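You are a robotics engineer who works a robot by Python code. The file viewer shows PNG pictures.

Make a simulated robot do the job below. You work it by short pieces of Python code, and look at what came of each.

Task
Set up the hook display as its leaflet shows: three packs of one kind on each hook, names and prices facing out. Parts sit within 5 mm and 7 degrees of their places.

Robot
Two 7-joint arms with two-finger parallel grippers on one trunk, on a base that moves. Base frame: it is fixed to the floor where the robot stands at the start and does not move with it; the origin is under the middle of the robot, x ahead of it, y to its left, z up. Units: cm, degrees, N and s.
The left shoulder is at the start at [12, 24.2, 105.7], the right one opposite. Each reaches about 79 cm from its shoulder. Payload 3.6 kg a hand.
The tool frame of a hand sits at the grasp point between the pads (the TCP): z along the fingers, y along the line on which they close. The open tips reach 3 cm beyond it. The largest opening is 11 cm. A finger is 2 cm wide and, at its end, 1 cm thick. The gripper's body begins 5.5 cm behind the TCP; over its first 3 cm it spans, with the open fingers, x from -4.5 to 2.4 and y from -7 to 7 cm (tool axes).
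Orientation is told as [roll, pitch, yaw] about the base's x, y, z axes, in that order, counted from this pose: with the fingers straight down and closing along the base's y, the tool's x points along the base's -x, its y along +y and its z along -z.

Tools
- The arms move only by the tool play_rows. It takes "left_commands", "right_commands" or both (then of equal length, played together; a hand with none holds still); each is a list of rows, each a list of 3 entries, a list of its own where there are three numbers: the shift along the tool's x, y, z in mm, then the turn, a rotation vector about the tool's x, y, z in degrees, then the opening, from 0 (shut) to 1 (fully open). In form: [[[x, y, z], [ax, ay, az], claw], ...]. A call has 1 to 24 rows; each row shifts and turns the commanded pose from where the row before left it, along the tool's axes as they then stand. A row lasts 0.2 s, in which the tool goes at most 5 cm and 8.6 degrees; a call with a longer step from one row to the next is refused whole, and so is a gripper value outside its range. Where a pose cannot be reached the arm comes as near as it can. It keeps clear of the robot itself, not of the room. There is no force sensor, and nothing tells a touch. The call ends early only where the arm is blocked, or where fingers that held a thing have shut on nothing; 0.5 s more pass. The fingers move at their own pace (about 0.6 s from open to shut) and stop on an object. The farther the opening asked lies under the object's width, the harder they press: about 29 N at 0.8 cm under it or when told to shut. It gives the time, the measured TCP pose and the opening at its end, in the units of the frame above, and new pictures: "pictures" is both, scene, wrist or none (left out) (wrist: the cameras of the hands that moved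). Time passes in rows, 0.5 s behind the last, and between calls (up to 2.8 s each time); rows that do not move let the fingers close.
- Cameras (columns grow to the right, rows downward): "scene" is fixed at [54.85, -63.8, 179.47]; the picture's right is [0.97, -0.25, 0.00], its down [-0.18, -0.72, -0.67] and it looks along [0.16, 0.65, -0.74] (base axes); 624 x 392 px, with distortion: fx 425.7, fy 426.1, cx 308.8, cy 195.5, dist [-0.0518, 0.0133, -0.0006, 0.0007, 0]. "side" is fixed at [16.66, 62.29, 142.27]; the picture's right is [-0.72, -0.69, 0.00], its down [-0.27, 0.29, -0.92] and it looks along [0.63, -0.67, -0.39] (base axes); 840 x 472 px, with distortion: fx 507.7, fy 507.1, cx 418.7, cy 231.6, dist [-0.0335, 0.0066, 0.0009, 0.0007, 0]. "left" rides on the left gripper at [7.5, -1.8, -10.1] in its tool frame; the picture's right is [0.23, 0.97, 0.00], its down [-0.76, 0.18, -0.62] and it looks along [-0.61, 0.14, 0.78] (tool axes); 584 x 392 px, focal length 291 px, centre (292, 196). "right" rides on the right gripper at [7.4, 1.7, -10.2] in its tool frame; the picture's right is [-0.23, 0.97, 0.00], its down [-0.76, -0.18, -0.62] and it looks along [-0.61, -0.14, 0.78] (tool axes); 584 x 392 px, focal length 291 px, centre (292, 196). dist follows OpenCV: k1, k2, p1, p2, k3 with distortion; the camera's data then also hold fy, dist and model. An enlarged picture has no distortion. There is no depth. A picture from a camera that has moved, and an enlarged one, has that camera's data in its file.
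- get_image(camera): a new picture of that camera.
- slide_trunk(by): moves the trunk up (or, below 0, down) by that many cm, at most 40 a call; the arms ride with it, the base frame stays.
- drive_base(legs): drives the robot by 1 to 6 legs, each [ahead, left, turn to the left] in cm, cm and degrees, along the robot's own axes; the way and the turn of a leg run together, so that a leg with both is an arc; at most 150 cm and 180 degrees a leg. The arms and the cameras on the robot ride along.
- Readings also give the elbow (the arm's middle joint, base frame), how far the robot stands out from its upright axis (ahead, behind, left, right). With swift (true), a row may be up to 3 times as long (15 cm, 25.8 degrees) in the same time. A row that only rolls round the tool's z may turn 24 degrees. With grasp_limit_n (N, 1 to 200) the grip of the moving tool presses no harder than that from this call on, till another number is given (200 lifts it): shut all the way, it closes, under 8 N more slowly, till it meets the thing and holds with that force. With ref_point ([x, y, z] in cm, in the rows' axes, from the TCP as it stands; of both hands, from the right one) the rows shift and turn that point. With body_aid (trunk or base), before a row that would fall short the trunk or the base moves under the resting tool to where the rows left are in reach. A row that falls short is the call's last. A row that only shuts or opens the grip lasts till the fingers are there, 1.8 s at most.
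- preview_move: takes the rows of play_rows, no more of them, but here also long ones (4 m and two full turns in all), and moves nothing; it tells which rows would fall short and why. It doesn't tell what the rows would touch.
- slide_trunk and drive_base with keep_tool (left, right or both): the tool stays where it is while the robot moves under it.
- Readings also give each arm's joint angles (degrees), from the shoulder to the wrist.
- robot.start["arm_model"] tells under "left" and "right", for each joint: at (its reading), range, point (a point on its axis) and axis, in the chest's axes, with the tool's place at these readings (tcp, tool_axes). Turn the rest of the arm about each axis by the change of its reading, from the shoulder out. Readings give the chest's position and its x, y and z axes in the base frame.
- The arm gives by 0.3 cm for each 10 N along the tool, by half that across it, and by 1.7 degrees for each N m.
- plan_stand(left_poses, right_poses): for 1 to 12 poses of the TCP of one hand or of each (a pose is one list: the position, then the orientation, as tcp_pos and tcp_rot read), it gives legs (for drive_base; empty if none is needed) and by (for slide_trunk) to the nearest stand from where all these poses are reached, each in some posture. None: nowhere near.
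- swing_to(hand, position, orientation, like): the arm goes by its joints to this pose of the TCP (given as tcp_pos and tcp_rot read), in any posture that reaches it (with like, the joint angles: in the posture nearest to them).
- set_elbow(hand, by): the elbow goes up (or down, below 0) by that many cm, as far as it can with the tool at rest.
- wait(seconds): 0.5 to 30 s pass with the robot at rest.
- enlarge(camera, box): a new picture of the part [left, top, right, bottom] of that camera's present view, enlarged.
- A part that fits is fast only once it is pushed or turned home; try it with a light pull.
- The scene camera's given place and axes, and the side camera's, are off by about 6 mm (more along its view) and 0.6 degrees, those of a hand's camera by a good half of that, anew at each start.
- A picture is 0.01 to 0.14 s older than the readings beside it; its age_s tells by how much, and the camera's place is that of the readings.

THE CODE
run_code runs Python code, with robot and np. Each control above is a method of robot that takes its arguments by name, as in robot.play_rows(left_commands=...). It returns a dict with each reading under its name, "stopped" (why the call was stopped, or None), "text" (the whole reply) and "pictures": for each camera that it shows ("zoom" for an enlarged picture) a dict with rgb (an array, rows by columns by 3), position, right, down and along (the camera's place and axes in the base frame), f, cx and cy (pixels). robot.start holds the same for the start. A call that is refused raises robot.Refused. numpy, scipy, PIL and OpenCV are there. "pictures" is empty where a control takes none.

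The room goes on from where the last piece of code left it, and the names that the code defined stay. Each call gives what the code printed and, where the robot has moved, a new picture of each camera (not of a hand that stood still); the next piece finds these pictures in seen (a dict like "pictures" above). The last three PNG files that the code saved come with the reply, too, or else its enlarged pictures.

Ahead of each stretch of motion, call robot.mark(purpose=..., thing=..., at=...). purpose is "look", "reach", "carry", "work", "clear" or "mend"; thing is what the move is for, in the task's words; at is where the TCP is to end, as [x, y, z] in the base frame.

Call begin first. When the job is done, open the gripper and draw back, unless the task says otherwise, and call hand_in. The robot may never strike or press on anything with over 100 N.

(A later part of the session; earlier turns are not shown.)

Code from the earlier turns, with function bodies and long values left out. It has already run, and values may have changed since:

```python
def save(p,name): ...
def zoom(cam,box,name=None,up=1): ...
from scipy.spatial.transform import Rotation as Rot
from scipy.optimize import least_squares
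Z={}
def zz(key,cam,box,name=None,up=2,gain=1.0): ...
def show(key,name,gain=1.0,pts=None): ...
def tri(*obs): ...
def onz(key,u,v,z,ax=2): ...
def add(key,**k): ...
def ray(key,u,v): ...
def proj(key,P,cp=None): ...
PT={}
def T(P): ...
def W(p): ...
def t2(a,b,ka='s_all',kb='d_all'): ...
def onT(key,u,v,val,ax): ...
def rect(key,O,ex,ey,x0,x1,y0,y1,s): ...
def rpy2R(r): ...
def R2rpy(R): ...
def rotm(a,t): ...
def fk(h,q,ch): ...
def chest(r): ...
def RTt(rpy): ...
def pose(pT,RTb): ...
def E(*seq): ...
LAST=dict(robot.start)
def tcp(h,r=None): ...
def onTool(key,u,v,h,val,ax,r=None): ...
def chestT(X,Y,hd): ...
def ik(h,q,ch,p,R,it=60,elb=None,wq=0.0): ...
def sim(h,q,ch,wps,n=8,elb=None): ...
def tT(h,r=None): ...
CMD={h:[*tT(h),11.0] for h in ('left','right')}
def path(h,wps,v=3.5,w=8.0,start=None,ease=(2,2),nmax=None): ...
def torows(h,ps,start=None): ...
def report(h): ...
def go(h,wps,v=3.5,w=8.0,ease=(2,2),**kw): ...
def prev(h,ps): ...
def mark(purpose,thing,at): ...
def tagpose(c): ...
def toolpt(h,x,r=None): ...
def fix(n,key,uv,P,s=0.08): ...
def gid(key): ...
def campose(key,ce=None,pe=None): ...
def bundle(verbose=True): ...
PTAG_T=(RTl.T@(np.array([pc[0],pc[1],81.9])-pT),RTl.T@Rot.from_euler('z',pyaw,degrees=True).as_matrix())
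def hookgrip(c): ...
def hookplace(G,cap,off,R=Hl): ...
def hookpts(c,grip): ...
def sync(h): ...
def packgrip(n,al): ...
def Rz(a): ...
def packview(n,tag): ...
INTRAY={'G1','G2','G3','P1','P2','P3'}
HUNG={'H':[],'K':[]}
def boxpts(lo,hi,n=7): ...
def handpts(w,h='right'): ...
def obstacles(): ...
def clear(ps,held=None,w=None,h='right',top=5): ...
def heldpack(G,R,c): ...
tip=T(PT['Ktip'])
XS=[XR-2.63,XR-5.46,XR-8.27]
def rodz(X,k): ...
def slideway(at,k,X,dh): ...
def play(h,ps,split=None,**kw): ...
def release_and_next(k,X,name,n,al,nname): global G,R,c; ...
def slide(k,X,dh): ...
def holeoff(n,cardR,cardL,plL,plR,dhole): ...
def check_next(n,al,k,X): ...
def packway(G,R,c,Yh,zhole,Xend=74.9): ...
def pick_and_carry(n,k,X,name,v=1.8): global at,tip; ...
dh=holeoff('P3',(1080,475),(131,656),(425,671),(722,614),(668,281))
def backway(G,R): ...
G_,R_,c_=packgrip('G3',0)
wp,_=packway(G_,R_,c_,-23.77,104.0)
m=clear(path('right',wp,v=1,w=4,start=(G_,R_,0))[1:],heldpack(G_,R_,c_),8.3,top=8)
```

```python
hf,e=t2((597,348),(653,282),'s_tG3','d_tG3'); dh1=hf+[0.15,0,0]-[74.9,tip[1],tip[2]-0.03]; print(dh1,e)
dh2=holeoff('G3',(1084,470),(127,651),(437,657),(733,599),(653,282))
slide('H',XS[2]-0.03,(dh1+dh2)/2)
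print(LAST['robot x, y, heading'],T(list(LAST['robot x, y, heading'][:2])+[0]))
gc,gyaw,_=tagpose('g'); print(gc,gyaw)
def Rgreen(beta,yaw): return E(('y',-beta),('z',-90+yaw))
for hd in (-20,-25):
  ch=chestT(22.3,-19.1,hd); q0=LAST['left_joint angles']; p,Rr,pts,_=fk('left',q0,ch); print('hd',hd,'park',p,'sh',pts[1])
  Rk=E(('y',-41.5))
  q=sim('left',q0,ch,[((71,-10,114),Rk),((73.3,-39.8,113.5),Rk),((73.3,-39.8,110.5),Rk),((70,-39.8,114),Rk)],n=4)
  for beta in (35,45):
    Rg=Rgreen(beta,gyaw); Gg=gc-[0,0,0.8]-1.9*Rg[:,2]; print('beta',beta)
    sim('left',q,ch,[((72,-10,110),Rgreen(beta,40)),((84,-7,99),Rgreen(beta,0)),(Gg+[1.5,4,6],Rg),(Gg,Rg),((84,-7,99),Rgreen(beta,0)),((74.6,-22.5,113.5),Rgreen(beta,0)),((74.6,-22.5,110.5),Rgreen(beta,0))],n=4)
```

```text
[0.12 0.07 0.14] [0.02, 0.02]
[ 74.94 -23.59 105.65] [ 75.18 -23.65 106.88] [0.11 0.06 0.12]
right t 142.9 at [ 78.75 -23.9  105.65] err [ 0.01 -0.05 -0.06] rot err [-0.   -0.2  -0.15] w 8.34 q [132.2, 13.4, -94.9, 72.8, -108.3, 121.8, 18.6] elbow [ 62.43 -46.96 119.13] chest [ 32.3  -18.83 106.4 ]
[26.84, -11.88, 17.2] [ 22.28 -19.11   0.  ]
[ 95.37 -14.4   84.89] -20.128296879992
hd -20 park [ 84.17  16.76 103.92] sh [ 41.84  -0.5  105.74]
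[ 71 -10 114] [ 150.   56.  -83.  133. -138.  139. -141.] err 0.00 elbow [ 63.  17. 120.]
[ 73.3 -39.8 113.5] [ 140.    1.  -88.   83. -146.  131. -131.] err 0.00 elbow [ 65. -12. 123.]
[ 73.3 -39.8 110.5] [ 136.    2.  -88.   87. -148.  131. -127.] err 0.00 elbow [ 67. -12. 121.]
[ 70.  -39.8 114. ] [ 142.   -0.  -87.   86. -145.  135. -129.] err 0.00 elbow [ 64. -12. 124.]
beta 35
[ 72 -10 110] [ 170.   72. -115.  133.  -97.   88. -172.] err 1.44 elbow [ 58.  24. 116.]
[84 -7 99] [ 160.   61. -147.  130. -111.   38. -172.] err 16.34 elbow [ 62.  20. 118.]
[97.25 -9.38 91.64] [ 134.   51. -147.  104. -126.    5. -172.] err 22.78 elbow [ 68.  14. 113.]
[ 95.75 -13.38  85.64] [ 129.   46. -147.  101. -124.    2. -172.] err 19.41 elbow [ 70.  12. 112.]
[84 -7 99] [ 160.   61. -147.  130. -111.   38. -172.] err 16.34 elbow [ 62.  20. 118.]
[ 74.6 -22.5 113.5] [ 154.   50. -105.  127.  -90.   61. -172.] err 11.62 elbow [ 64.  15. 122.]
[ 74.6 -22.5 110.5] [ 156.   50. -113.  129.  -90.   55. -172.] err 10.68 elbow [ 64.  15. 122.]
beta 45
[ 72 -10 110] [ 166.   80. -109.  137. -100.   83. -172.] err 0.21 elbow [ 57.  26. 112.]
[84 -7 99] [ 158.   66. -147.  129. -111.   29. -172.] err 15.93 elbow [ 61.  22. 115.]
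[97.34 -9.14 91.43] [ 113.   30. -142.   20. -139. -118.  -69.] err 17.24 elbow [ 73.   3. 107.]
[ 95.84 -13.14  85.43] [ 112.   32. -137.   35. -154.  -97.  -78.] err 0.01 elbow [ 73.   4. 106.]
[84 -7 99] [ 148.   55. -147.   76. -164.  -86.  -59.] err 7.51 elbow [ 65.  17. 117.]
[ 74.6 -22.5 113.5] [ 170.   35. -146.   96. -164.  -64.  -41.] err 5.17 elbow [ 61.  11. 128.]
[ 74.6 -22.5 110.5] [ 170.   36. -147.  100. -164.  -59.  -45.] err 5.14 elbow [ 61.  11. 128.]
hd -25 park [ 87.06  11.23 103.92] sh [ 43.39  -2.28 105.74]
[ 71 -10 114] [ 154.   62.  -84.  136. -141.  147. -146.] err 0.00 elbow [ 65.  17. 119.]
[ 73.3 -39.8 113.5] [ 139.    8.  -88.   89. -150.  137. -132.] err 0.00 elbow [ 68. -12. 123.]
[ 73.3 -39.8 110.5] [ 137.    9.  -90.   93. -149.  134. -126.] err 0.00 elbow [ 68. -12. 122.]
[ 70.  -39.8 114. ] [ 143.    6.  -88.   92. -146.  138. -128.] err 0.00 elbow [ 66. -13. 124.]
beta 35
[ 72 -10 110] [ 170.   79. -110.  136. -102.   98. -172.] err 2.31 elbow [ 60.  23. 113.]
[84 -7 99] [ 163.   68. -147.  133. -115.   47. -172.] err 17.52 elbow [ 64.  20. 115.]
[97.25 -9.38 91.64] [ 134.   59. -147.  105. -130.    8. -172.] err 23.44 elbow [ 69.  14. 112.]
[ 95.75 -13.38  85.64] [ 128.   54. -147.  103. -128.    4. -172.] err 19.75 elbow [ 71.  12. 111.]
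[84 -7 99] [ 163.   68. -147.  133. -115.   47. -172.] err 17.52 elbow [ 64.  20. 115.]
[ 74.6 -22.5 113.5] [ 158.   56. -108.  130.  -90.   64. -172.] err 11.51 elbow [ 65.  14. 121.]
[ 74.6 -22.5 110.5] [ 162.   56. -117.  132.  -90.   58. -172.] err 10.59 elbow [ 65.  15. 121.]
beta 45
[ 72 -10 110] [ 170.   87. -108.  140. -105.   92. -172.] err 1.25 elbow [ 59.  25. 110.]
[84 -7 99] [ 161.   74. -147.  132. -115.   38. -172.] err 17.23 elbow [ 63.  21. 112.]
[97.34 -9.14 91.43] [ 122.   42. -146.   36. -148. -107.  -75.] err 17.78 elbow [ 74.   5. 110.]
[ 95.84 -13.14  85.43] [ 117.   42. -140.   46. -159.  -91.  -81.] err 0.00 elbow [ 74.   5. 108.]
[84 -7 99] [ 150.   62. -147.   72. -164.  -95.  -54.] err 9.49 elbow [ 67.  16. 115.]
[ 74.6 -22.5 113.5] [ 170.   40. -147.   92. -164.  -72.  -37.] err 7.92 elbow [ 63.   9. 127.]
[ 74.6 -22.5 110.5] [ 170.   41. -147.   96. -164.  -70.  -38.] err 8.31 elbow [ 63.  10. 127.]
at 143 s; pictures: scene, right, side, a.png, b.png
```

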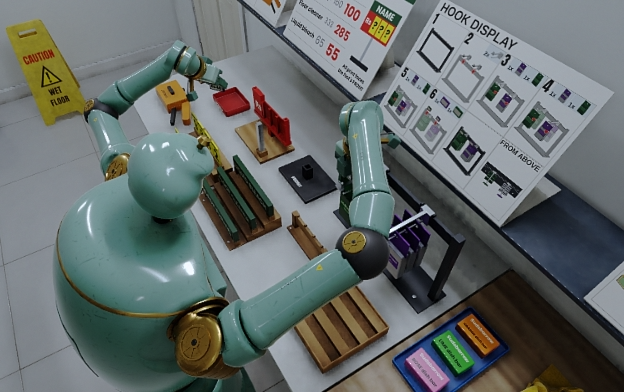

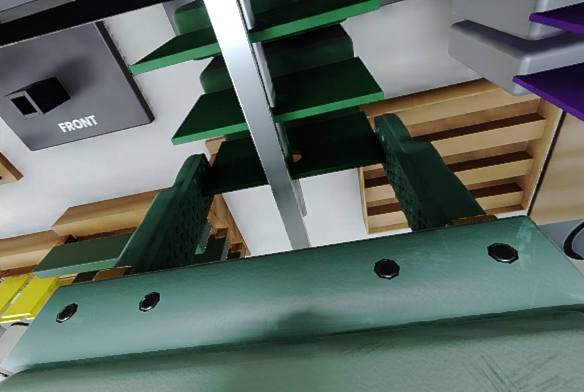

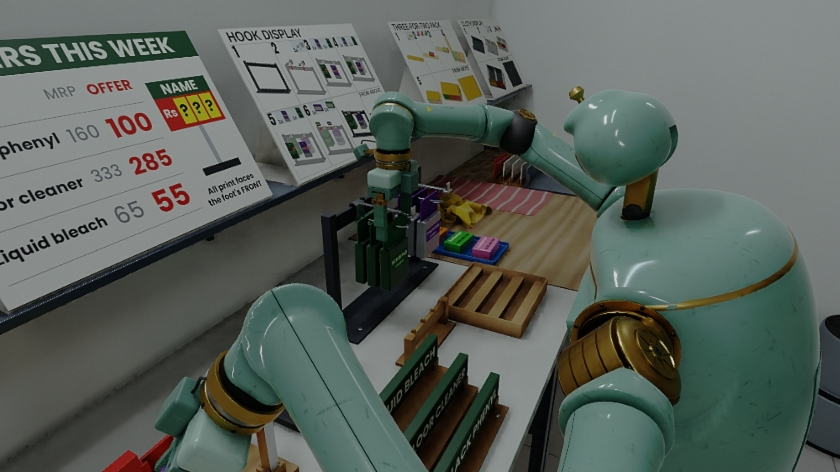

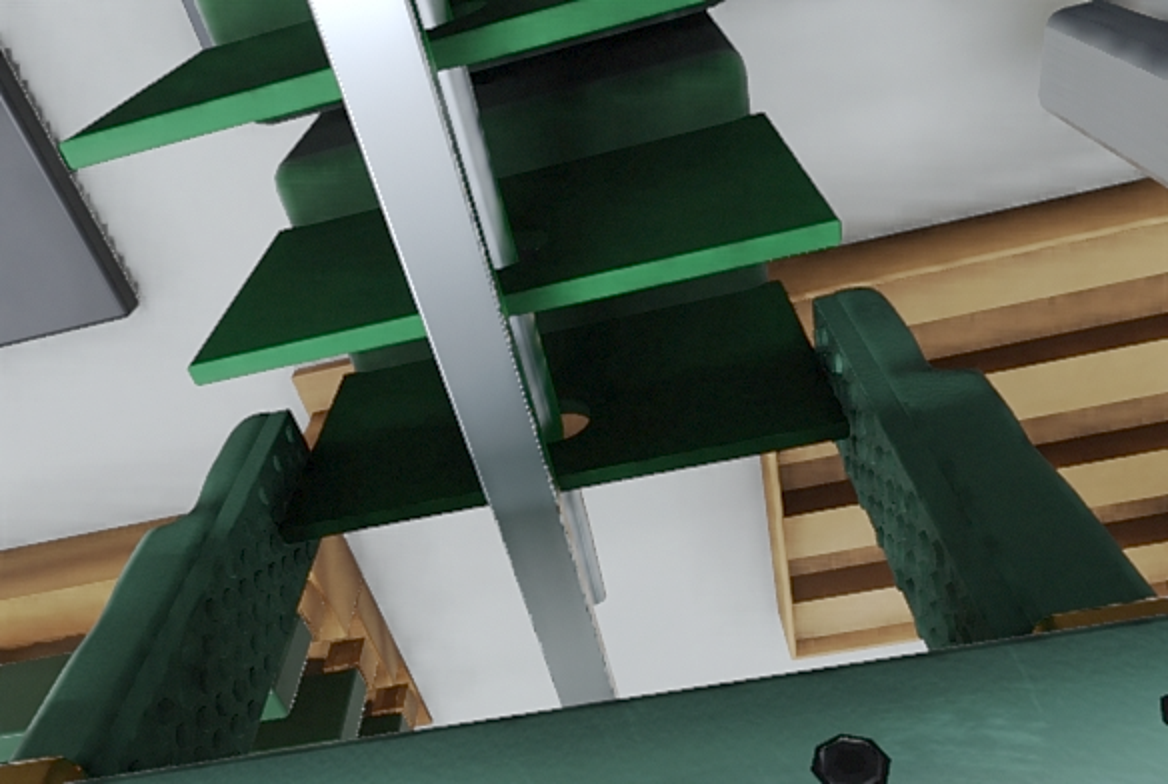

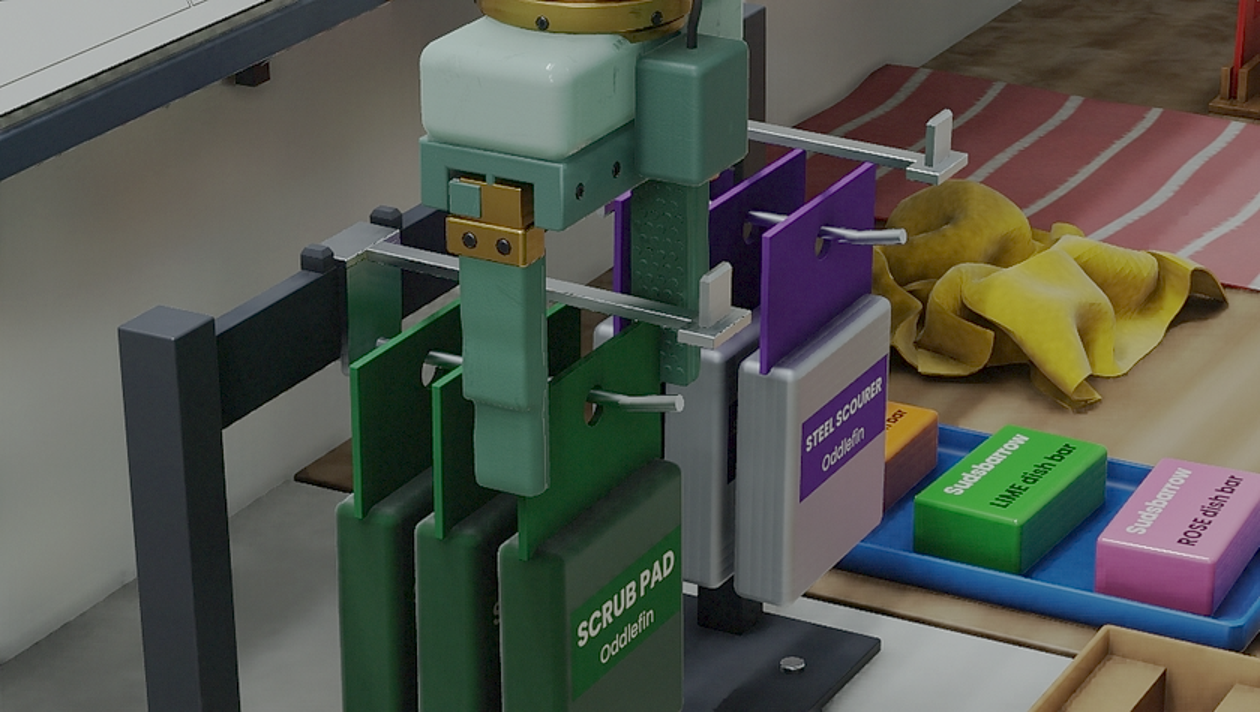

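```python
def Rgreen(beta,yaw): return E(('y',beta),('z',90+yaw))
print('wrist top',onT('d_all',412*1.5,89*1.5,-23.8,1),onT('d_all',389*1.5,112*1.5,-23.8,1), 'wrist was 74.9,125.3')
HD=-24
ch=chestT(22.3,-19.1,0.45); q0=LAST['left_joint angles']
Rk=E(('y',-41.5)); Bc=np.array([22.28,-19.11,0])
Ppre=Bc+Rz(0.45-HD)@(np.array([69.5,-39,116])-Bc); Rpre=Rz(0.45-HD)@Rk
q=sim('left',q0,ch,[((73,12,113),E(('y',-41),('z',30))),(Ppre,Rpre)],n=4)
ch=chestT(22.3,-19.1,HD)
q=sim('left',q,ch,[((73.3,-39.8,113.5),Rk),((73.3,-39.8,110.5),Rk),((70,-39.8,114),Rk)],n=4)
for beta in (45,50):
    Rg=Rgreen(beta,gyaw); Gg=gc-[0,0,0.8]-1.9*Rg[:,2]; print('beta',beta,Rg[:,2],Rg[:,0])
    sim('left',q,ch,[((70,-12,111),Rgreen(beta-20,-20)),((75,-7,99),Rgreen(beta,0)),((84,-6.5,89),Rgreen(beta,0)),((94,-7,88),Rg),(Gg,Rg),((84,-6.5,89),Rgreen(beta,0)),((75,-8,100),Rgreen(beta,0)),((74.6,-22.5,113.5),Rgreen(beta,0)),((74.6,-22.5,110.5),Rgreen(beta,0))],n=4)
r=robot.plan_stand(left_poses=[pose(Gg,Rg)]); print(r['text'])
```

```text
wrist top [ 75.   -23.8  130.78] [ 79.73 -23.8  126.44] wrist was 74.9,125.3
[ 73  12 113] [ 147.   57.  -94.  119. -146.  133. -144.] err 0.00 elbow [ 49.  30. 118.]
[ 73.5  -17.67 116.  ] [ 145.    6.  -87.   90. -144.  139. -130.] err 0.00 elbow [ 58.   5. 126.]
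[ 73.3 -39.8 113.5] [ 140.    6.  -89.   88. -147.  134. -130.] err 0.00 elbow [ 67. -12. 123.]
[ 73.3 -39.8 110.5] [ 137.    7.  -90.   92. -149.  133. -126.] err 0.00 elbow [ 68. -12. 122.]
[ 70.  -39.8 114. ] [ 143.    5.  -88.   91. -146.  137. -128.] err 0.00 elbow [ 66. -12. 124.]
beta 45 [-0.24 -0.66 -0.71] [-0.24 -0.66  0.71]
[ 70 -12 111] [ 101.   59.  -35.  115. -116.  147.  -75.] err 0.00 elbow [ 70.  15. 107.]
[75 -7 99] [  32.   58.   21.  123. -117.  123.  -68.] err 0.00 elbow [60. 20. 91.]
[84.  -6.5 89. ] [  33.   54.    8.  103. -122.  113.  -85.] err 0.00 elbow [61. 18. 89.]
[94 -7 88] [  75.   48.  -31.   54. -128.  130. -132.] err 0.00 elbow [70. 10. 97.]
[ 95.84 -13.14  85.43] [  79.   38.  -33.   44. -131.  124. -130.] err 0.00 elbow [72.  5. 96.]
[84.  -6.5 89. ] [  34.   50.   10.  103. -129.  119.  -88.] err 0.00 elbow [61. 17. 88.]
[ 75  -8 100] [  40.   53.   19.  123. -124.  131.  -69.] err 0.00 elbow [62. 17. 90.]
[ 74.6 -22.5 113.5] [  90.   36.  -17.  112. -136.  138.  -49.] err 0.00 elbow [ 74.   4. 101.]
[ 74.6 -22.5 110.5] [  83.   36.  -15.  115. -136.  136.  -49.] err 0.00 elbow [73.  4. 98.]
beta 50 [-0.26 -0.72 -0.64] [-0.22 -0.6   0.77]
[ 70 -12 111] [  93.   57.  -25.  115. -117.  148.  -74.] err 0.00 elbow [ 70.  14. 104.]
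[75 -7 99] [  33.   49.   26.  123. -123.  131.  -73.] err 0.00 elbow [61. 17. 88.]
[84.  -6.5 89. ] [  32.   47.   14.  102. -127.  119.  -90.] err 0.00 elbow [60. 16. 87.]
[94 -7 88] [  74.   46.  -26.   50. -131.  134. -136.] err 0.01 elbow [71. 10. 96.]
[ 95.87 -13.04  85.31] [  78.   37.  -27.   40. -134.  127. -135.] err 0.00 elbow [72.  4. 96.]
[84.  -6.5 89. ] [  34.   44.   16.  102. -133.  125.  -93.] err 0.00 elbow [61. 15. 86.]
[ 75  -8 100] [  39.   46.   24.  123. -130.  138.  -74.] err 0.00 elbow [62. 15. 88.]
[ 74.6 -22.5 113.5] [  85.   31.  -10.  114. -142.  142.  -52.] err 0.00 elbow [73.  2. 99.]
[ 74.6 -22.5 110.5] [  78.   31.   -8.  117. -142.  140.  -52.] err 0.00 elbow [72.  2. 96.]
legs: [[7.5, 7.5, 0.0], [0.0, 0.0, -60.0]]
by: 10.0
at 143 s; pictures: scene, side
```

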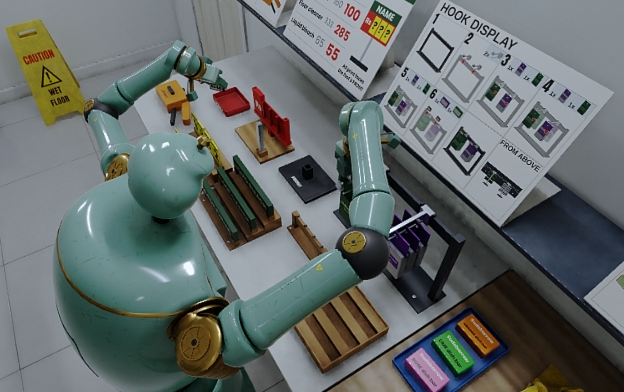

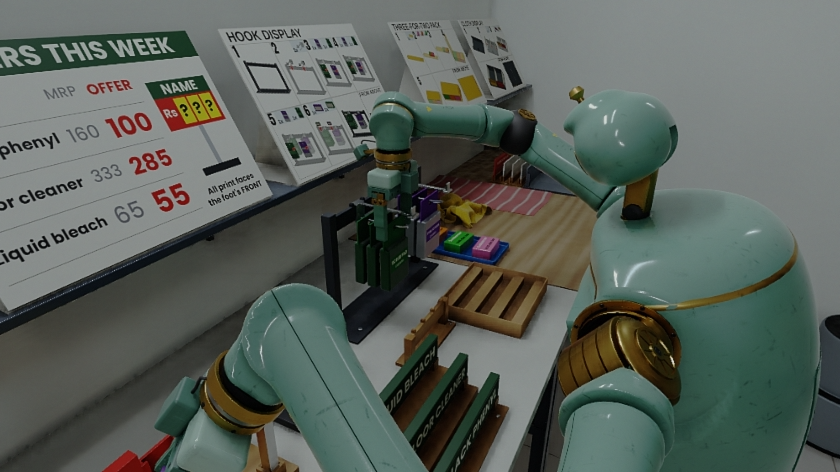

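```python
for beta in (30,35,40,45):
    Rg=Rgreen(beta,gyaw); Gg=gc-[0,0,0.8]-1.9*Rg[:,2]
    print(beta,robot.plan_stand(left_poses=[pose(Gg,Rg)])['text'].replace('\n',' '))
def ikE(h,q,ch,p,R,elb):
    for _ in range(8): q,e=ik(h,q,ch,np.array(p,float),R,elb=elb)
    return q,e
beta=42
Rg=Rgreen(beta,gyaw); Gg=gc-[0,0,0.8]-1.9*Rg[:,2]
for elb in (112,118,124):
    qa,e=ikE('left',[120,50,-60,120,-100,110,-70],ch,(76,-7,100),Rgreen(beta,0),elb); print('elb',elb,qa.round(),e,fk('left',qa,ch)[2][3])
    sim('left',qa,ch,[((84,-6.5,89),Rgreen(beta,0)),((94,-7,88),Rg),(Gg,Rg),((94,-7,88),Rg),((84,-6.5,89),Rgreen(beta,0)),((75,-8,100),Rgreen(beta,0)),((74.6,-22.5,113.5),Rgreen(beta,0)),((74.6,-22.5,110.5),Rgreen(beta,0))],n=4)
```

```text
30 legs: [[15.0, 0.0, 0.0], [0.0, 0.0, -15.0]] by: 10.0
35 legs: [[7.5, 0.0, 0.0], [0.0, 0.0, -60.0]] by: 10.0
40 legs: [[7.5, 7.5, 0.0], [0.0, 0.0, -60.0]] by: 10.0
45 legs: [[7.5, 7.5, 0.0], [0.0, 0.0, -60.0]] by: 10.0
elb 112 [105.  93. -72. 121. -80.  83. -62.] 4.268434731595226e-05 [ 56.96  26.18 106.61]
[84.  -6.5 89. ] [ 94.  84. -82. 103. -77.  71. -77.] err 0.00 elbow [ 61.  24. 105.]
[94 -7 88] [ 101.   58.  -87.   56.  -82.  104. -124.] err 0.00 elbow [ 71.  13. 104.]
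[ 95.81 -13.21  85.5 ] [  98.   47.  -87.   47.  -81.  100. -122.] err 0.00 elbow [ 73.   8. 103.]
[94 -7 88] [ 101.   58.  -87.   56.  -82.  104. -124.] err 0.00 elbow [ 71.  13. 104.]
[84.  -6.5 89. ] [ 96.  84. -83. 103. -77.  70. -77.] err 0.00 elbow [ 61.  24. 105.]
[ 75  -8 100] [106.  93. -73. 123. -80.  82. -59.] err 0.00 elbow [ 57.  26. 107.]
[ 74.6 -22.5 113.5] [123.  59. -68. 110. -90.  93. -34.] err 0.00 elbow [ 69.  14. 112.]
[ 74.6 -22.5 110.5] [120.  61. -69. 114. -90.  89. -32.] err 0.00 elbow [ 69.  15. 111.]
elb 118 [101.  93. -68. 121. -80.  83. -62.] 0.00014169877487019844 [ 56.93  26.19 106.72]
[84.  -6.5 89. ] [ 90.  84. -78. 103. -78.  71. -77.] err 0.00 elbow [ 61.  24. 105.]
[94 -7 88] [  99.   58.  -84.   56.  -84.  105. -124.] err 0.00 elbow [ 71.  13. 104.]
[ 95.81 -13.21  85.5 ] [  97.   47.  -84.   47.  -84.  101. -122.] err 0.00 elbow [ 73.   8. 102.]
[94 -7 88] [  99.   58.  -84.   56.  -84.  105. -124.] err 0.00 elbow [ 71.  13. 104.]
[84.  -6.5 89. ] [ 92.  84. -80. 103. -78.  71. -77.] err 0.00 elbow [ 61.  24. 105.]
[ 75  -8 100] [102.  93. -69. 123. -80.  82. -59.] err 0.00 elbow [ 57.  26. 107.]
[ 74.6 -22.5 113.5] [121.  58. -66. 110. -92.  95. -34.] err 0.00 elbow [ 69.  14. 112.]
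[ 74.6 -22.5 110.5] [117.  61. -66. 114. -92.  91. -32.] err 0.00 elbow [ 69.  15. 110.]
elb 124 [ 96.  93. -64. 121. -79.  83. -62.] 0.0003720200816682328 [ 56.89  26.2  106.84]
[84.  -6.5 89. ] [ 86.  84. -73. 103. -78.  71. -76.] err 0.00 elbow [ 61.  24. 104.]
[94 -7 88] [  97.   57.  -81.   56.  -87.  106. -123.] err 0.00 elbow [ 71.  13. 103.]
[ 95.81 -13.21  85.5 ] [  96.   47.  -80.   47.  -86.  102. -122.] err 0.00 elbow [ 73.   8. 102.]
[94 -7 88] [  97.   57.  -81.   56.  -87.  106. -124.] err 0.00 elbow [ 71.  13. 103.]
[84.  -6.5 89. ] [ 89.  84. -76. 103. -78.  71. -77.] err 0.00 elbow [ 61.  24. 105.]
[ 75  -8 100] [ 99.  93. -66. 123. -80.  81. -59.] err 0.00 elbow [ 57.  26. 107.]
[ 74.6 -22.5 113.5] [119.  58. -63. 110. -93.  97. -34.] err 0.00 elbow [ 70.  14. 111.]
[ 74.6 -22.5 110.5] [115.  60. -63. 114. -93.  92. -32.] err 0.00 elbow [ 69.  15. 110.]
at 143 s; pictures: scene, side
```

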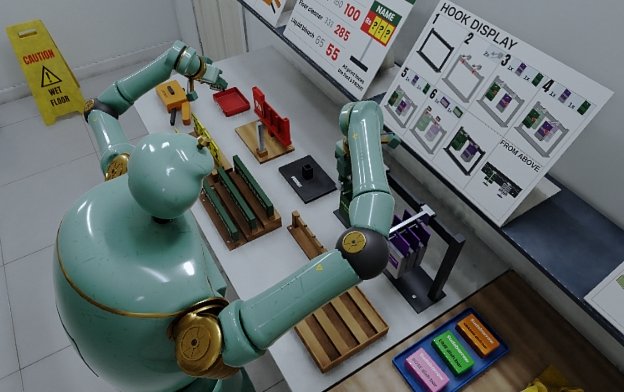

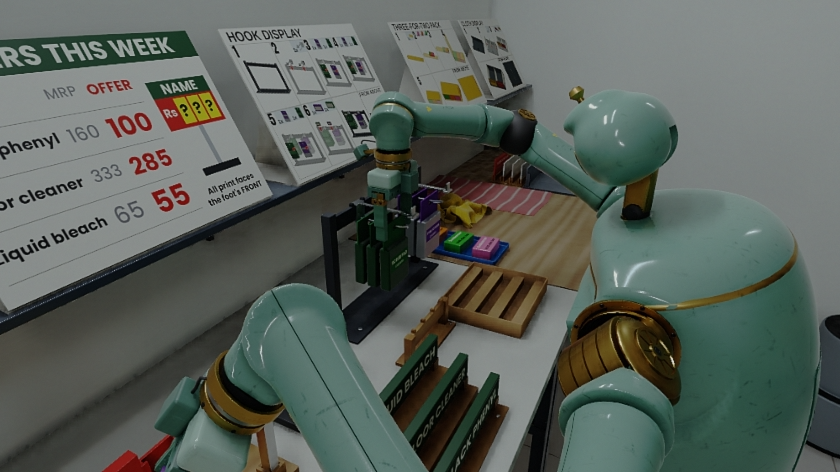

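```python
def unturn(p,R,g=0): return (Bc+Rz(0.45-HD)@(np.array(p,float)-Bc),Rz(0.45-HD)@R,g)
way=[((70,-12,111),Rgreen(beta-20,-20)),((76,-7,100),Rgreen(beta,0)),((84,-6.5,89),Rgreen(beta,0)),((94,-7,88),Rg),(Gg,Rg),((94,-7,88),Rg),((84,-6.5,89),Rgreen(beta,0)),((75,-8,100),Rgreen(beta,0)),((74.6,-22.5,113.5),Rgreen(beta,0)),((74.6,-22.5,110.5),Rgreen(beta,0))]
r=prev('left',[((73,12,113),E(('y',-41),('z',30)),0),(Ppre,Rpre,0),unturn((73.3,-39.8,113.5),Rk),unturn((73.3,-39.8,110.5),Rk),unturn((70,-39.8,114),Rk)]+[unturn(*a) for a in way]); print({k:v for k,v in r.items() if k!='pictures'})
rng=np.random.default_rng(0)
for p,Rr in [way[1],way[2],way[4],way[-1]]:
    sols=[]
    for i in range(40):
        q_=rng.uniform([60,0,-140,40,-160,30,-160],[168,90,-20,130,60,160,100])
        q_,e=ik('left',q_,ch,np.array(p,float),Rr,it=40)
        if e<0.05 and q_[5]>0: sols.append(np.r_[fk('left',q_,ch)[2][3],q_].round())
    sols.sort(key=lambda a:-a[2]); print(p); print(np.array(sols[:20:2]))
```

```text
left hand would fall short: row 3 (row 3: the arm would meet the other arm; short by 4.2 cm and 0.0 degrees; another posture of the arm reaches the last pose; with body_aid the robot looks for a place from which the rows are in reach)
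{'stopped': None, 'text': 'left hand would fall short: row 3 (row 3: the arm would meet the other arm; short by 4.2 cm and 0.0 degrees; another posture of the arm reaches the last pose; with body_aid the robot looks for a place from which the rows are in reach)', 'left hand would fall short': 'row 3 (row 3: the arm would meet the other arm; short by 4.2 cm and 0.0 degrees; another posture of the arm reaches the last pose; with body_aid the robot looks for a place from which the rows are in reach)'}
(76, -7, 100)
[[  54.   19.  127.   20.  135.  -19.  121.  -17.   53. -101.]
 [  56.   26.  109.   61.   96.  -31.  121.  -75.   79.  -63.]
 [  57.   26.  107.  101.   93.  -68.  121.  -80.   83.  -62.]
 [  57.   26.  107.  107.   93.  -74.  121.  -80.   84.  -62.]
 [  57.   26.  107.   98.   93.  -65.  121.  -80.   83.  -62.]
 [  57.   26.  107.  103.   93.  -70.  121.  -80.   83.  -62.]
 [  57.   26.  107.   95.   93.  -62.  121.  -79.   83.  -62.]
 [  57.   26.  107.   93.   93.  -60.  121.  -79.   83.  -62.]
 [  57.   26.  107.   99.   93.  -67.  121.  -80.   83.  -62.]
 [  57.   26.  106.  116.   93.  -82.  121.  -81.   84.  -62.]]
(84, -6.5, 89)
[[  61.   23.  108.  144.   82. -137.  103.  -68.   64.  -79.]
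 [  61.   24.  108.  140.   82. -132.  103.  -69.   65.  -79.]
 [  61.   24.  107.  138.   83. -130.  103.  -70.   65.  -79.]
 [  61.   24.  107.  129.   84. -119.  103.  -72.   67.  -78.]
 [  61.   24.  106.  113.   84. -102.  103.  -74.   68.  -77.]
 [  61.   24.  106.  108.   84.  -97.  103.  -75.   69.  -77.]
 [  61.   24.  106.  117.   84. -107.  103.  -74.   68.  -78.]
 [  61.   24.  106.  113.   84. -102.  103.  -74.   68.  -77.]
 [  61.   24.  105.   97.   84.  -85.  103.  -77.   70.  -77.]
 [  61.   24.  105.  105.   84.  -93.  103.  -76.   69.  -77.]]
[ 95.81 -13.21  85.5 ]
[[  73.    5.  109.  119.   40. -142.   47.  -33.   89. -133.]
 [  73.    6.  108.  117.   41. -136.   47.  -38.   90. -131.]
 [  73.    6.  108.  116.   42. -133.   47.  -41.   90. -130.]
 [  73.    6.  107.  114.   44. -126.   47.  -47.   91. -128.]
 [  73.    7.  106.  110.   45. -116.   47.  -56.   93. -126.]
 [  73.    7.  106.  111.   45. -119.   47.  -54.   92. -126.]
 [  73.    7.  105.  106.   46. -106.   47.  -65.   95. -124.]
 [  73.    8.  104.  102.   47.  -95.   47.  -74.   98. -123.]
 [  73.    8.  104.  101.   47.  -95.   47.  -74.   98. -123.]
 [  73.    7.  104.  104.   47. -100.   47.  -69.   96. -123.]]
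(74.6, -22.5, 110.5)
[[  63.   17.  121.  166.   58. -126.  114.  -60.   64.  -40.]
 [  64.   17.  120.  161.   59. -120.  114.  -64.   67.  -38.]
 [  65.   17.  118.  154.   61. -111.  114.  -69.   71.  -36.]
 [  65.   17.  118.  156.   61. -114.  114.  -68.   69.  -37.]
 [  66.   17.  116.  146.   62. -101.  114.  -75.   74.  -34.]
 [  67.   16.  114.  136.   63.  -89.  114.  -81.   80.  -33.]
 [  68.   16.  113.  128.   62.  -80.  114.  -85.   84.  -33.]
 [  68.   16.  113.  131.   62.  -83.  114.  -83.   82.  -33.]
 [  68.   16.  112.  126.   62.  -77.  114.  -86.   85.  -32.]
 [  68.   16.  112.  126.   62.  -76.  114.  -87.   85.  -32.]]
at 143 s; pictures: scene, side
```

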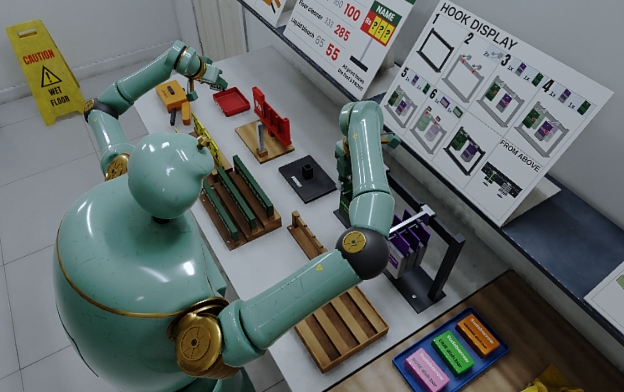

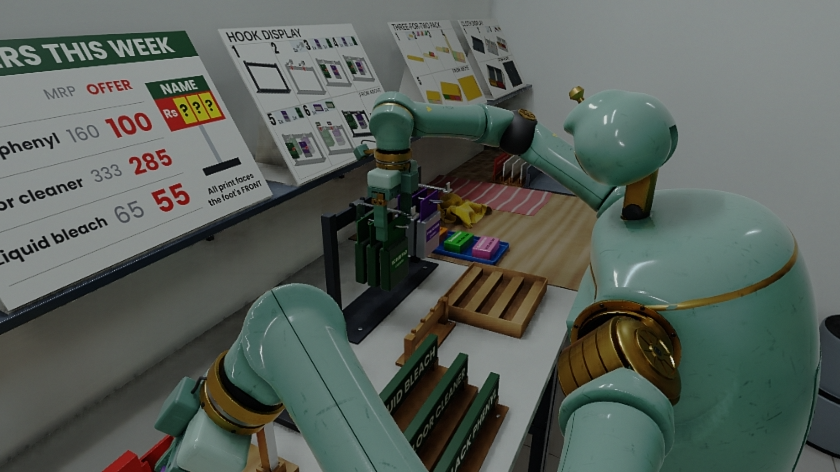

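```python
HUNG['H'].append(XS[2])
p0,Rr=CMD['right'][:2]
ps=path('right',[(np.array([70.3,p0[1],107.5]),Rr,10),(np.array([60,-47,106]),Rr,11)],v=3.6,start=(p0,Rr,9.5))
clear(ps[1:]); r=prev('right',ps)
assert 'short' not in r['text']
mark('clear','third green pack',[60,-47,106])
play('right',[(p0,Rr,9.5)])
play('right',ps)
way=[((72,-18,114),Rgreen(beta-20,-20)),((79,-11,102),Rgreen(beta,0)),((84,-6.5,89),Rgreen(beta,0)),((94,-7,88),Rg),(Gg,Rg),((94,-7,88),Rg),((84,-6.5,89),Rgreen(beta,0)),((78,-11,102),Rgreen(beta,0)),((74.6,-22.5,113.5),Rgreen(beta,0)),((74.6,-22.5,110.5),Rgreen(beta,0))]
r=prev('left',[((73,12,113),E(('y',-41),('z',30)),0),(Ppre,Rpre,0),unturn((73.3,-39.8,113.5),Rk),unturn((73.3,-39.8,110.5),Rk),unturn((70,-39.8,114),Rk)]+[unturn(*a) for a in way])
zz('l_p4','left',[190,90,390,225],'a.png',2,1.4)
zz('d_e1','side',[345,165,470,245],'b.png',1.5,1.7)
zz('s_e1','scene',[325,160,445,255],'c.png',2,1.6)
```

```text
11 [(('hand', 'Hcd2'), (2.54, 0)), (('hand', 'Hplate'), (3.57, 0)), (('hand', 'Hpk2'), (3.58, 0)), (('hand', 'Htab'), (3.59, 0)), (('hand', 'Hbar'), (4.37, 0))]
every row is in reach
right t 143.6 at [ 78.73 -23.82 105.61] err [-0.02  0.03 -0.1 ] rot err [-0.   -0.1  -0.15] w 9.5 q [132.2, 13.3, -95.0, 72.6, -108.2, 121.9, 18.4] elbow [ 62.32 -47.09 119.16] chest [ 32.31 -18.82 106.4 ]
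right t 146.9 at [ 60.05 -46.89 105.89] err [ 0.05  0.11 -0.11] rot err [-0.1   0.   -0.35] w 10.93 q [143.3, 66.7, -90.5, 126.6, -109.0, 137.0, 13.8] elbow [ 46.3  -70.31 114.64] chest [ 32.29 -18.84 106.4 ]
every row is in reach
at 147 s; pictures: scene, right, side, a.png, b.png, c.png
```

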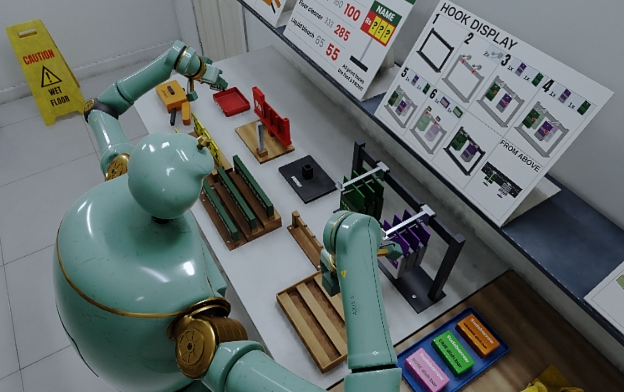

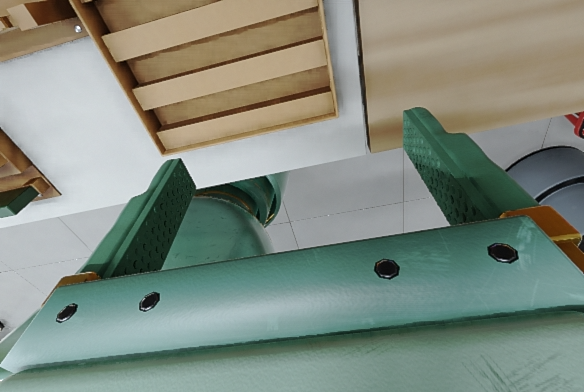

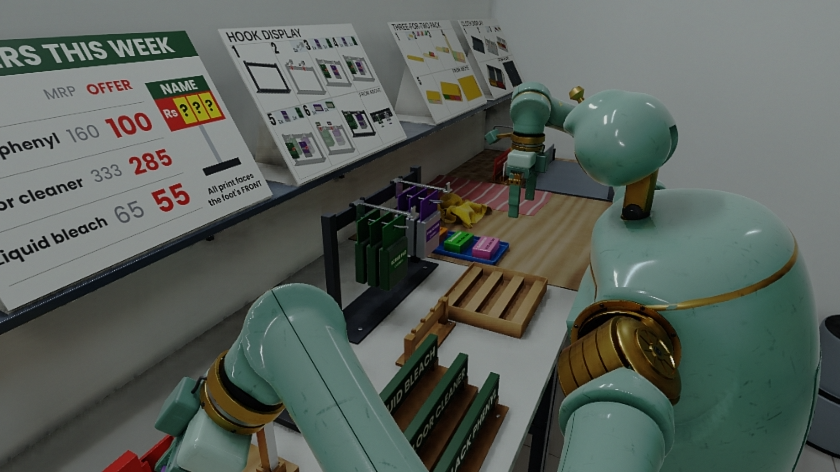

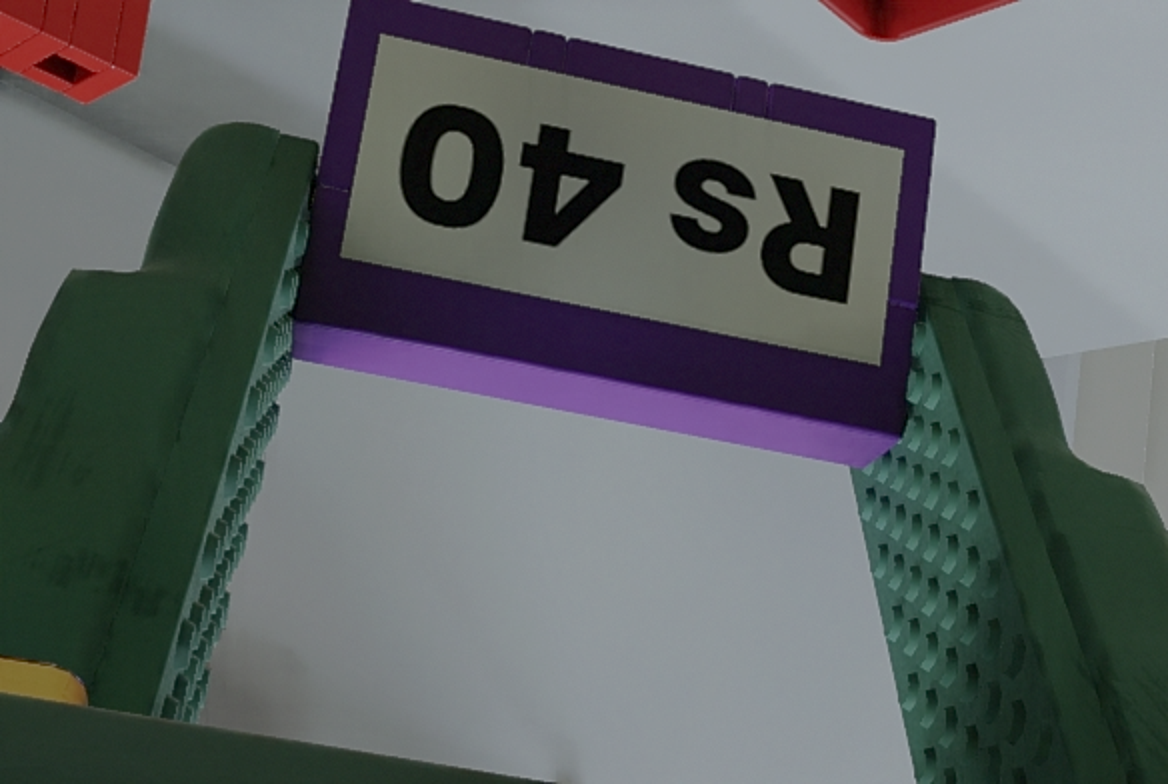

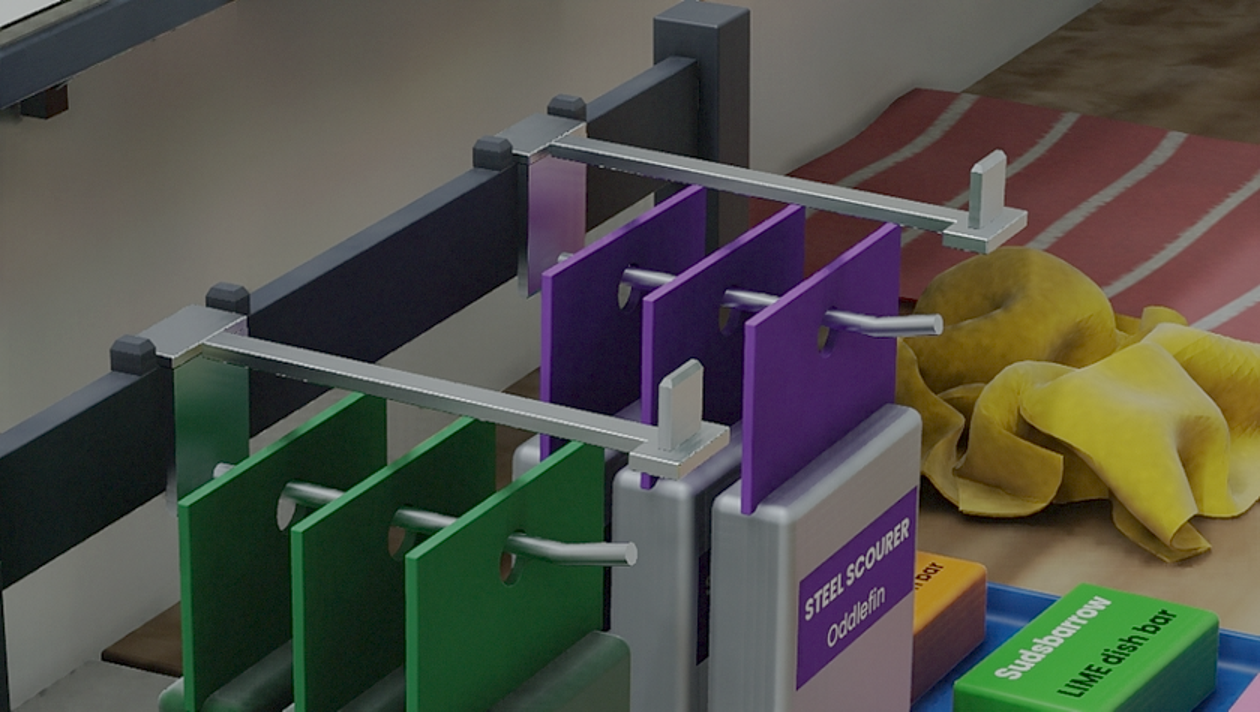

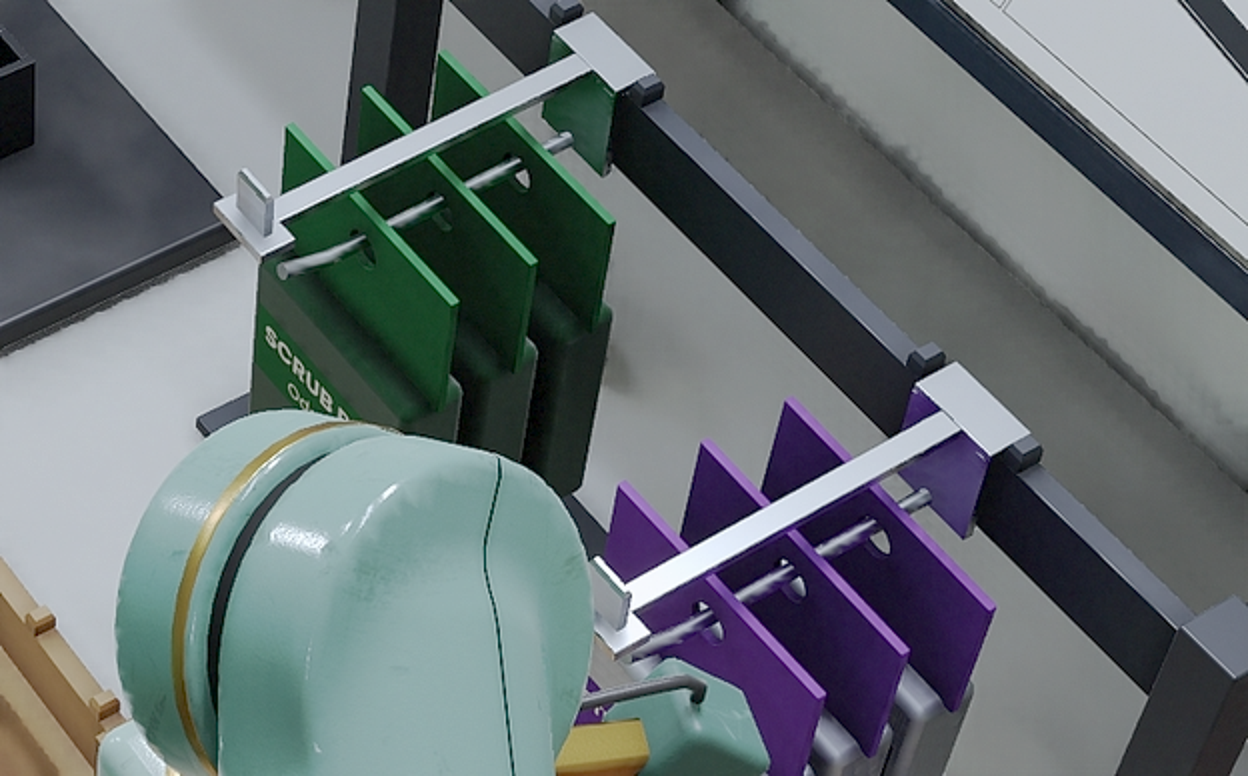

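```python
zz('l_p5','left',[200,70,400,205],'a.png',2,1.6)
def camT(key,h='left',r=None):
    o,Rc=campose(key); p,Rr=tcp(h,r); return Rr.T@(o-p),Rr.T@Rc
CT=camT('l_p4'); print(CT)
TW,THk,THt=2.575,0.485,2.92
M3=dict(FRb=(-THk,-TW,0),FLb=(-THk,TW,0),FL=(-THk,TW,THt),FR=(-THk,-TW,THt),BL=(THk,TW,THt),BR=(THk,-TW,THt))
def pnp(key,obs,model,full=False):
    def pose_(x): return PTAG_T[0]+x[:3],Rot.from_rotvec(np.radians([x[4],x[3],x[5]])).as_matrix()@PTAG_T[1]
    def f(x):
        t,Rm=pose_(x); return np.r_[np.concatenate([proj(key,t+Rm@np.array(model[n]),CT)-uv for n,uv in obs.items()]),x[4:]/0.5]
    s=least_squares(f,np.zeros(6)); print(s.x,'res',s.fun.round(1)); return pose_(s.x)
t3,R3=pnp('l_p3',dict(FRb=(341,57),FLb=(930,190),FL=(892,513),FR=(280,396),BL=(861,541),BR=(277,428)),M3)
M4=dict(M3)
for n,uv in dict(a=(368,104),b=(897,220),c=(871,439),d=(326,330)).items():
    p=Z['l_p3']; d=CT[1]@np.array([((uv[0]+.5)/2-.5-p['cx'])/p['f'],((uv[1]+.5)/2-.5-p['cy'])/p['f'],1]); o=R3.T@(CT[0]-t3); d=R3.T@d; M4[n]=o+d*(-THk-o[0])/d[0]; print(n,M4[n])
t4,R4=pnp('l_p4',dict(FLb=(936,121),FL=(902,437),FR=(295,321),BL=(861,467),BR=(293,357),a=(380,34),b=(904,150),c=(880,365),d=(341,257)),M4)
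print(t3,t4,'shift in tag axes',R3.T@(t4-t3))
for n,a,b in [('HtabL',(241,170),(665,376)),('HtabR',(269,195),(696,360)),('HpFL',(214,206),(680,464)),('HpFR',(259,256),(729,427)),('KtabL',(596,558),(976,162)),('KtabR',(629,594),(1001,150)),('KpFR',(613,653),(1027,212)),
  ('g1',(444,52),(184,498)),('g2',(367,86),(296,525)),('g3',(290,124),(411,552)),('p1',(790,398),(546,272)),('p2',(706,440),(647,295)),('p3',(622,482),(750,320)),('p1r',(994,606),(701,185)),('p2r',(907,651),(800,204)),('p3r',(822,696),(896,224))]: print(n,t2(a,b,'s_e1','d_e1'))
```

```text
(array([  7.16,  -1.67, -10.66]), array([[ 0.23, -0.75, -0.61],
       [ 0.97,  0.18,  0.15],
       [-0.  , -0.63,  0.78]]))
[-0.12  0.03 -0.2   0.44  0.52  0.09] res [ 0.1  2.   1.9  1.   3.3  0.6 -2.4 -1.2 -3.9 -2.9  0.9  0.4  1.   0.2]
a [-0.48 -2.29  0.34]
b [-0.48  2.29  0.33]
c [-0.49  2.29  2.32]
d [-0.48 -2.3   2.32]
[0.28 0.02 0.34 1.02 1.09 0.08] res [ 0.9  0.3  0.2  1.4 -0.8 -0.5  2.6 -1.1 -0.1  0.3  0.7  0.1 -1.5 -0.2 -2.1 -0.   0.3 -0.2  2.2  0.2]
[1.22 0.08 3.35] [1.62 0.07 3.89] shift in tag axes [ 0.05 -0.01 -0.67]
HtabL (array([ 74.54, -23.13, 108.52]), [0.08, 0.08])
HtabR (array([ 74.55, -24.4 , 108.51]), [0.02, 0.02])
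HpFL (array([ 73.99, -22.66, 106.83]), [0.02, 0.02])
HpFR (array([ 73.99, -24.95, 106.86]), [0.03, 0.03])
KtabL (array([ 74.58, -39.23, 108.52]), [0.04, 0.04])
KtabR (array([ 74.55, -40.57, 108.47]), [0.01, 0.01])
KpFR (array([ 73.99, -40.99, 106.84]), [0.0, 0.0])
g1 (array([ 84.5 , -19.72, 105.14]), [0.04, 0.04])
g2 (array([ 81.65, -19.66, 105.09]), [0.02, 0.02])
g3 (array([ 78.83, -19.69, 105.  ]), [0.03, 0.03])
p1 (array([ 84.53, -35.87, 105.19]), [0.01, 0.01])
p2 (array([ 81.66, -35.76, 105.09]), [0.03, 0.03])
p3 (array([ 78.83, -35.66, 104.96]), [0.02, 0.02])
p1r (array([ 84.56, -44.16, 104.98]), [0.04, 0.04])
p2r (array([ 81.63, -44.05, 104.95]), [0.04, 0.04])
p3r (array([ 78.85, -43.95, 104.87]), [0.02, 0.02])
at 147 s; pictures: a.png
```

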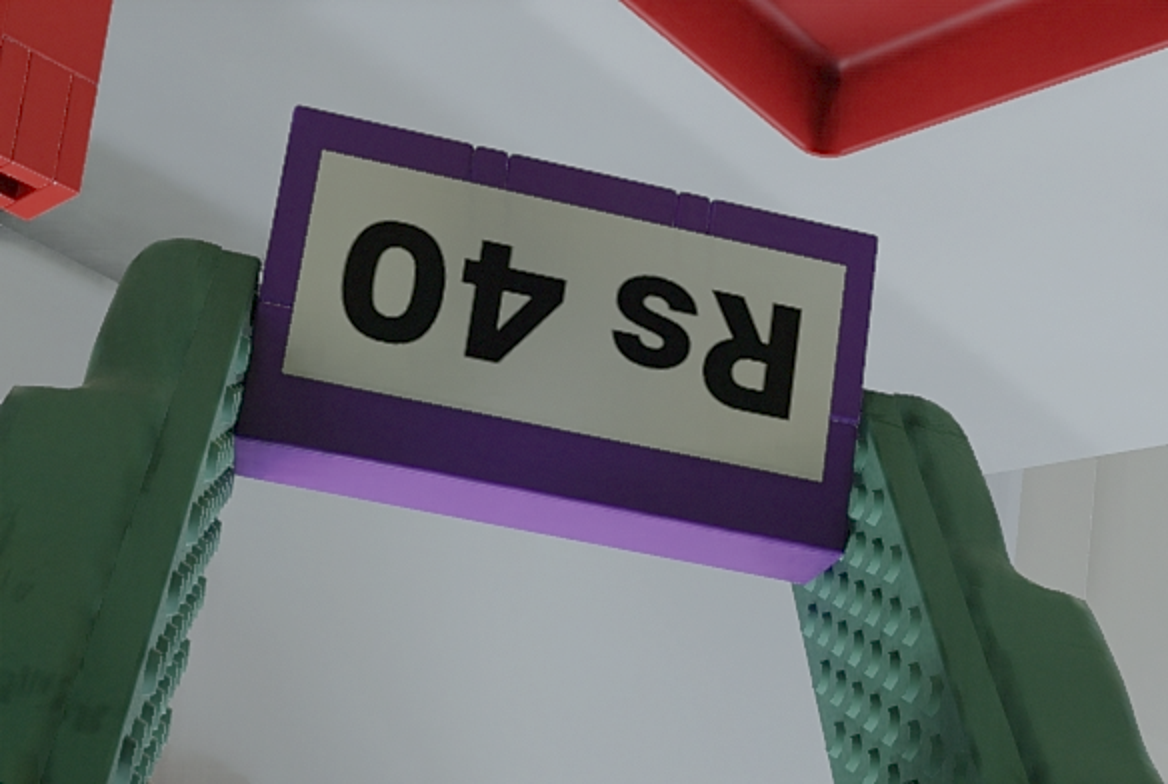

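```python
tagT=PTAG_T[0]+PTAG_T[1]@np.array([0.05,-0.03,-0.67])
TAGB=boxpts([-THk,-TW,0],[THk,TW,THt])
seatK=np.array([74.6,-39.86,106.86]); PK=seatK-Rk@tagT; print(PK)
sync('left'); CMD['left'][2]=0
ps=path('left',[((71,18,113),E(('y',-41),('z',31)),0),(Ppre,Rpre,0)],v=4,ease=(2,3))
m=clear(ps,TAGB@PTAG_T[1].T+tagT,5.2,h='left'); assert m>2
mark('carry','purple price tag',PK)
play('left',ps,grasp_limit_n=25)
r=robot.drive_base(legs=[[0,0,float(HD-0.45)]]); LAST.update(r); print(r['stopped'],LAST['robot x, y, heading'],T(list(LAST['robot x, y, heading'][:2])+[0]))
for h in CMD: sync(h)
report('left');report('right')
def tagpts(tT_,RT_):
    p,Rr=tT('left'); return [W(p+Rr@(tT_+RT_@np.array([x,y,z]))) for x in (-THk,THk) for y in (-TW,TW) for z in (0,THt)]
pts=tagpts(tagT,PTAG_T[1])+[PT['KpFL'],PT['KpFR']]
zz('l_q1','left',[150,0,450,205],None,2); show('l_q1','a.png',1.5,pts)
zz('s_q1','scene',[330,185,434,255],None,2); show('s_q1','b.png',1.5,pts)
zz('d_q1','side',[395,145,515,215],None,1.5); show('d_q1','c.png',1.6,pts)
```

```text
[ 73.19 -39.88 111.07]
17 [(('held', 'Htab'), (4.81, 16)), (('hand', 'Htab'), (5.46, 16)), (('held', 'Hplate'), (5.71, 16)), (('held', 'Hbar'), (5.92, 16)), (('hand', 'Hbar'), (6.59, 16))]
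left t 151.1 at [ 73.39 -17.6  115.98] err [-0.11  0.07 -0.02] rot err [ 0.18 -0.03  0.13] w 5.13 q [147.9, 5.3, -90.4, 90.1, -138.6, 134.1, -126.5] elbow [ 57.47   5.53 126.9 ] chest [ 32.29 -18.87 106.44]
None [26.86, -11.55, -7.3] [ 22.39 -18.8    0.  ]
left t 152.8 at [ 69.29 -38.84 115.99] err [0. 0. 0.] rot err [0. 0. 0.] w 5.13 q [148.0, 5.5, -90.5, 90.2, -138.5, 134.1, -126.6] elbow [ 64.13 -11.16 126.56] chest [ 31.44 -22.99 106.47]
right t 152.8 at [ 45.08 -60.03 105.88] err [0. 0. 0.] rot err [0. 0. 0.] w 10.93 q [143.2, 66.7, -90.5, 126.6, -109.0, 136.8, 13.9] elbow [ 23.01 -75.71 115.01] chest [ 31.44 -22.99 106.47]
at 153 s; pictures: scene, right, left, side, a.png, b.png, c.png
```

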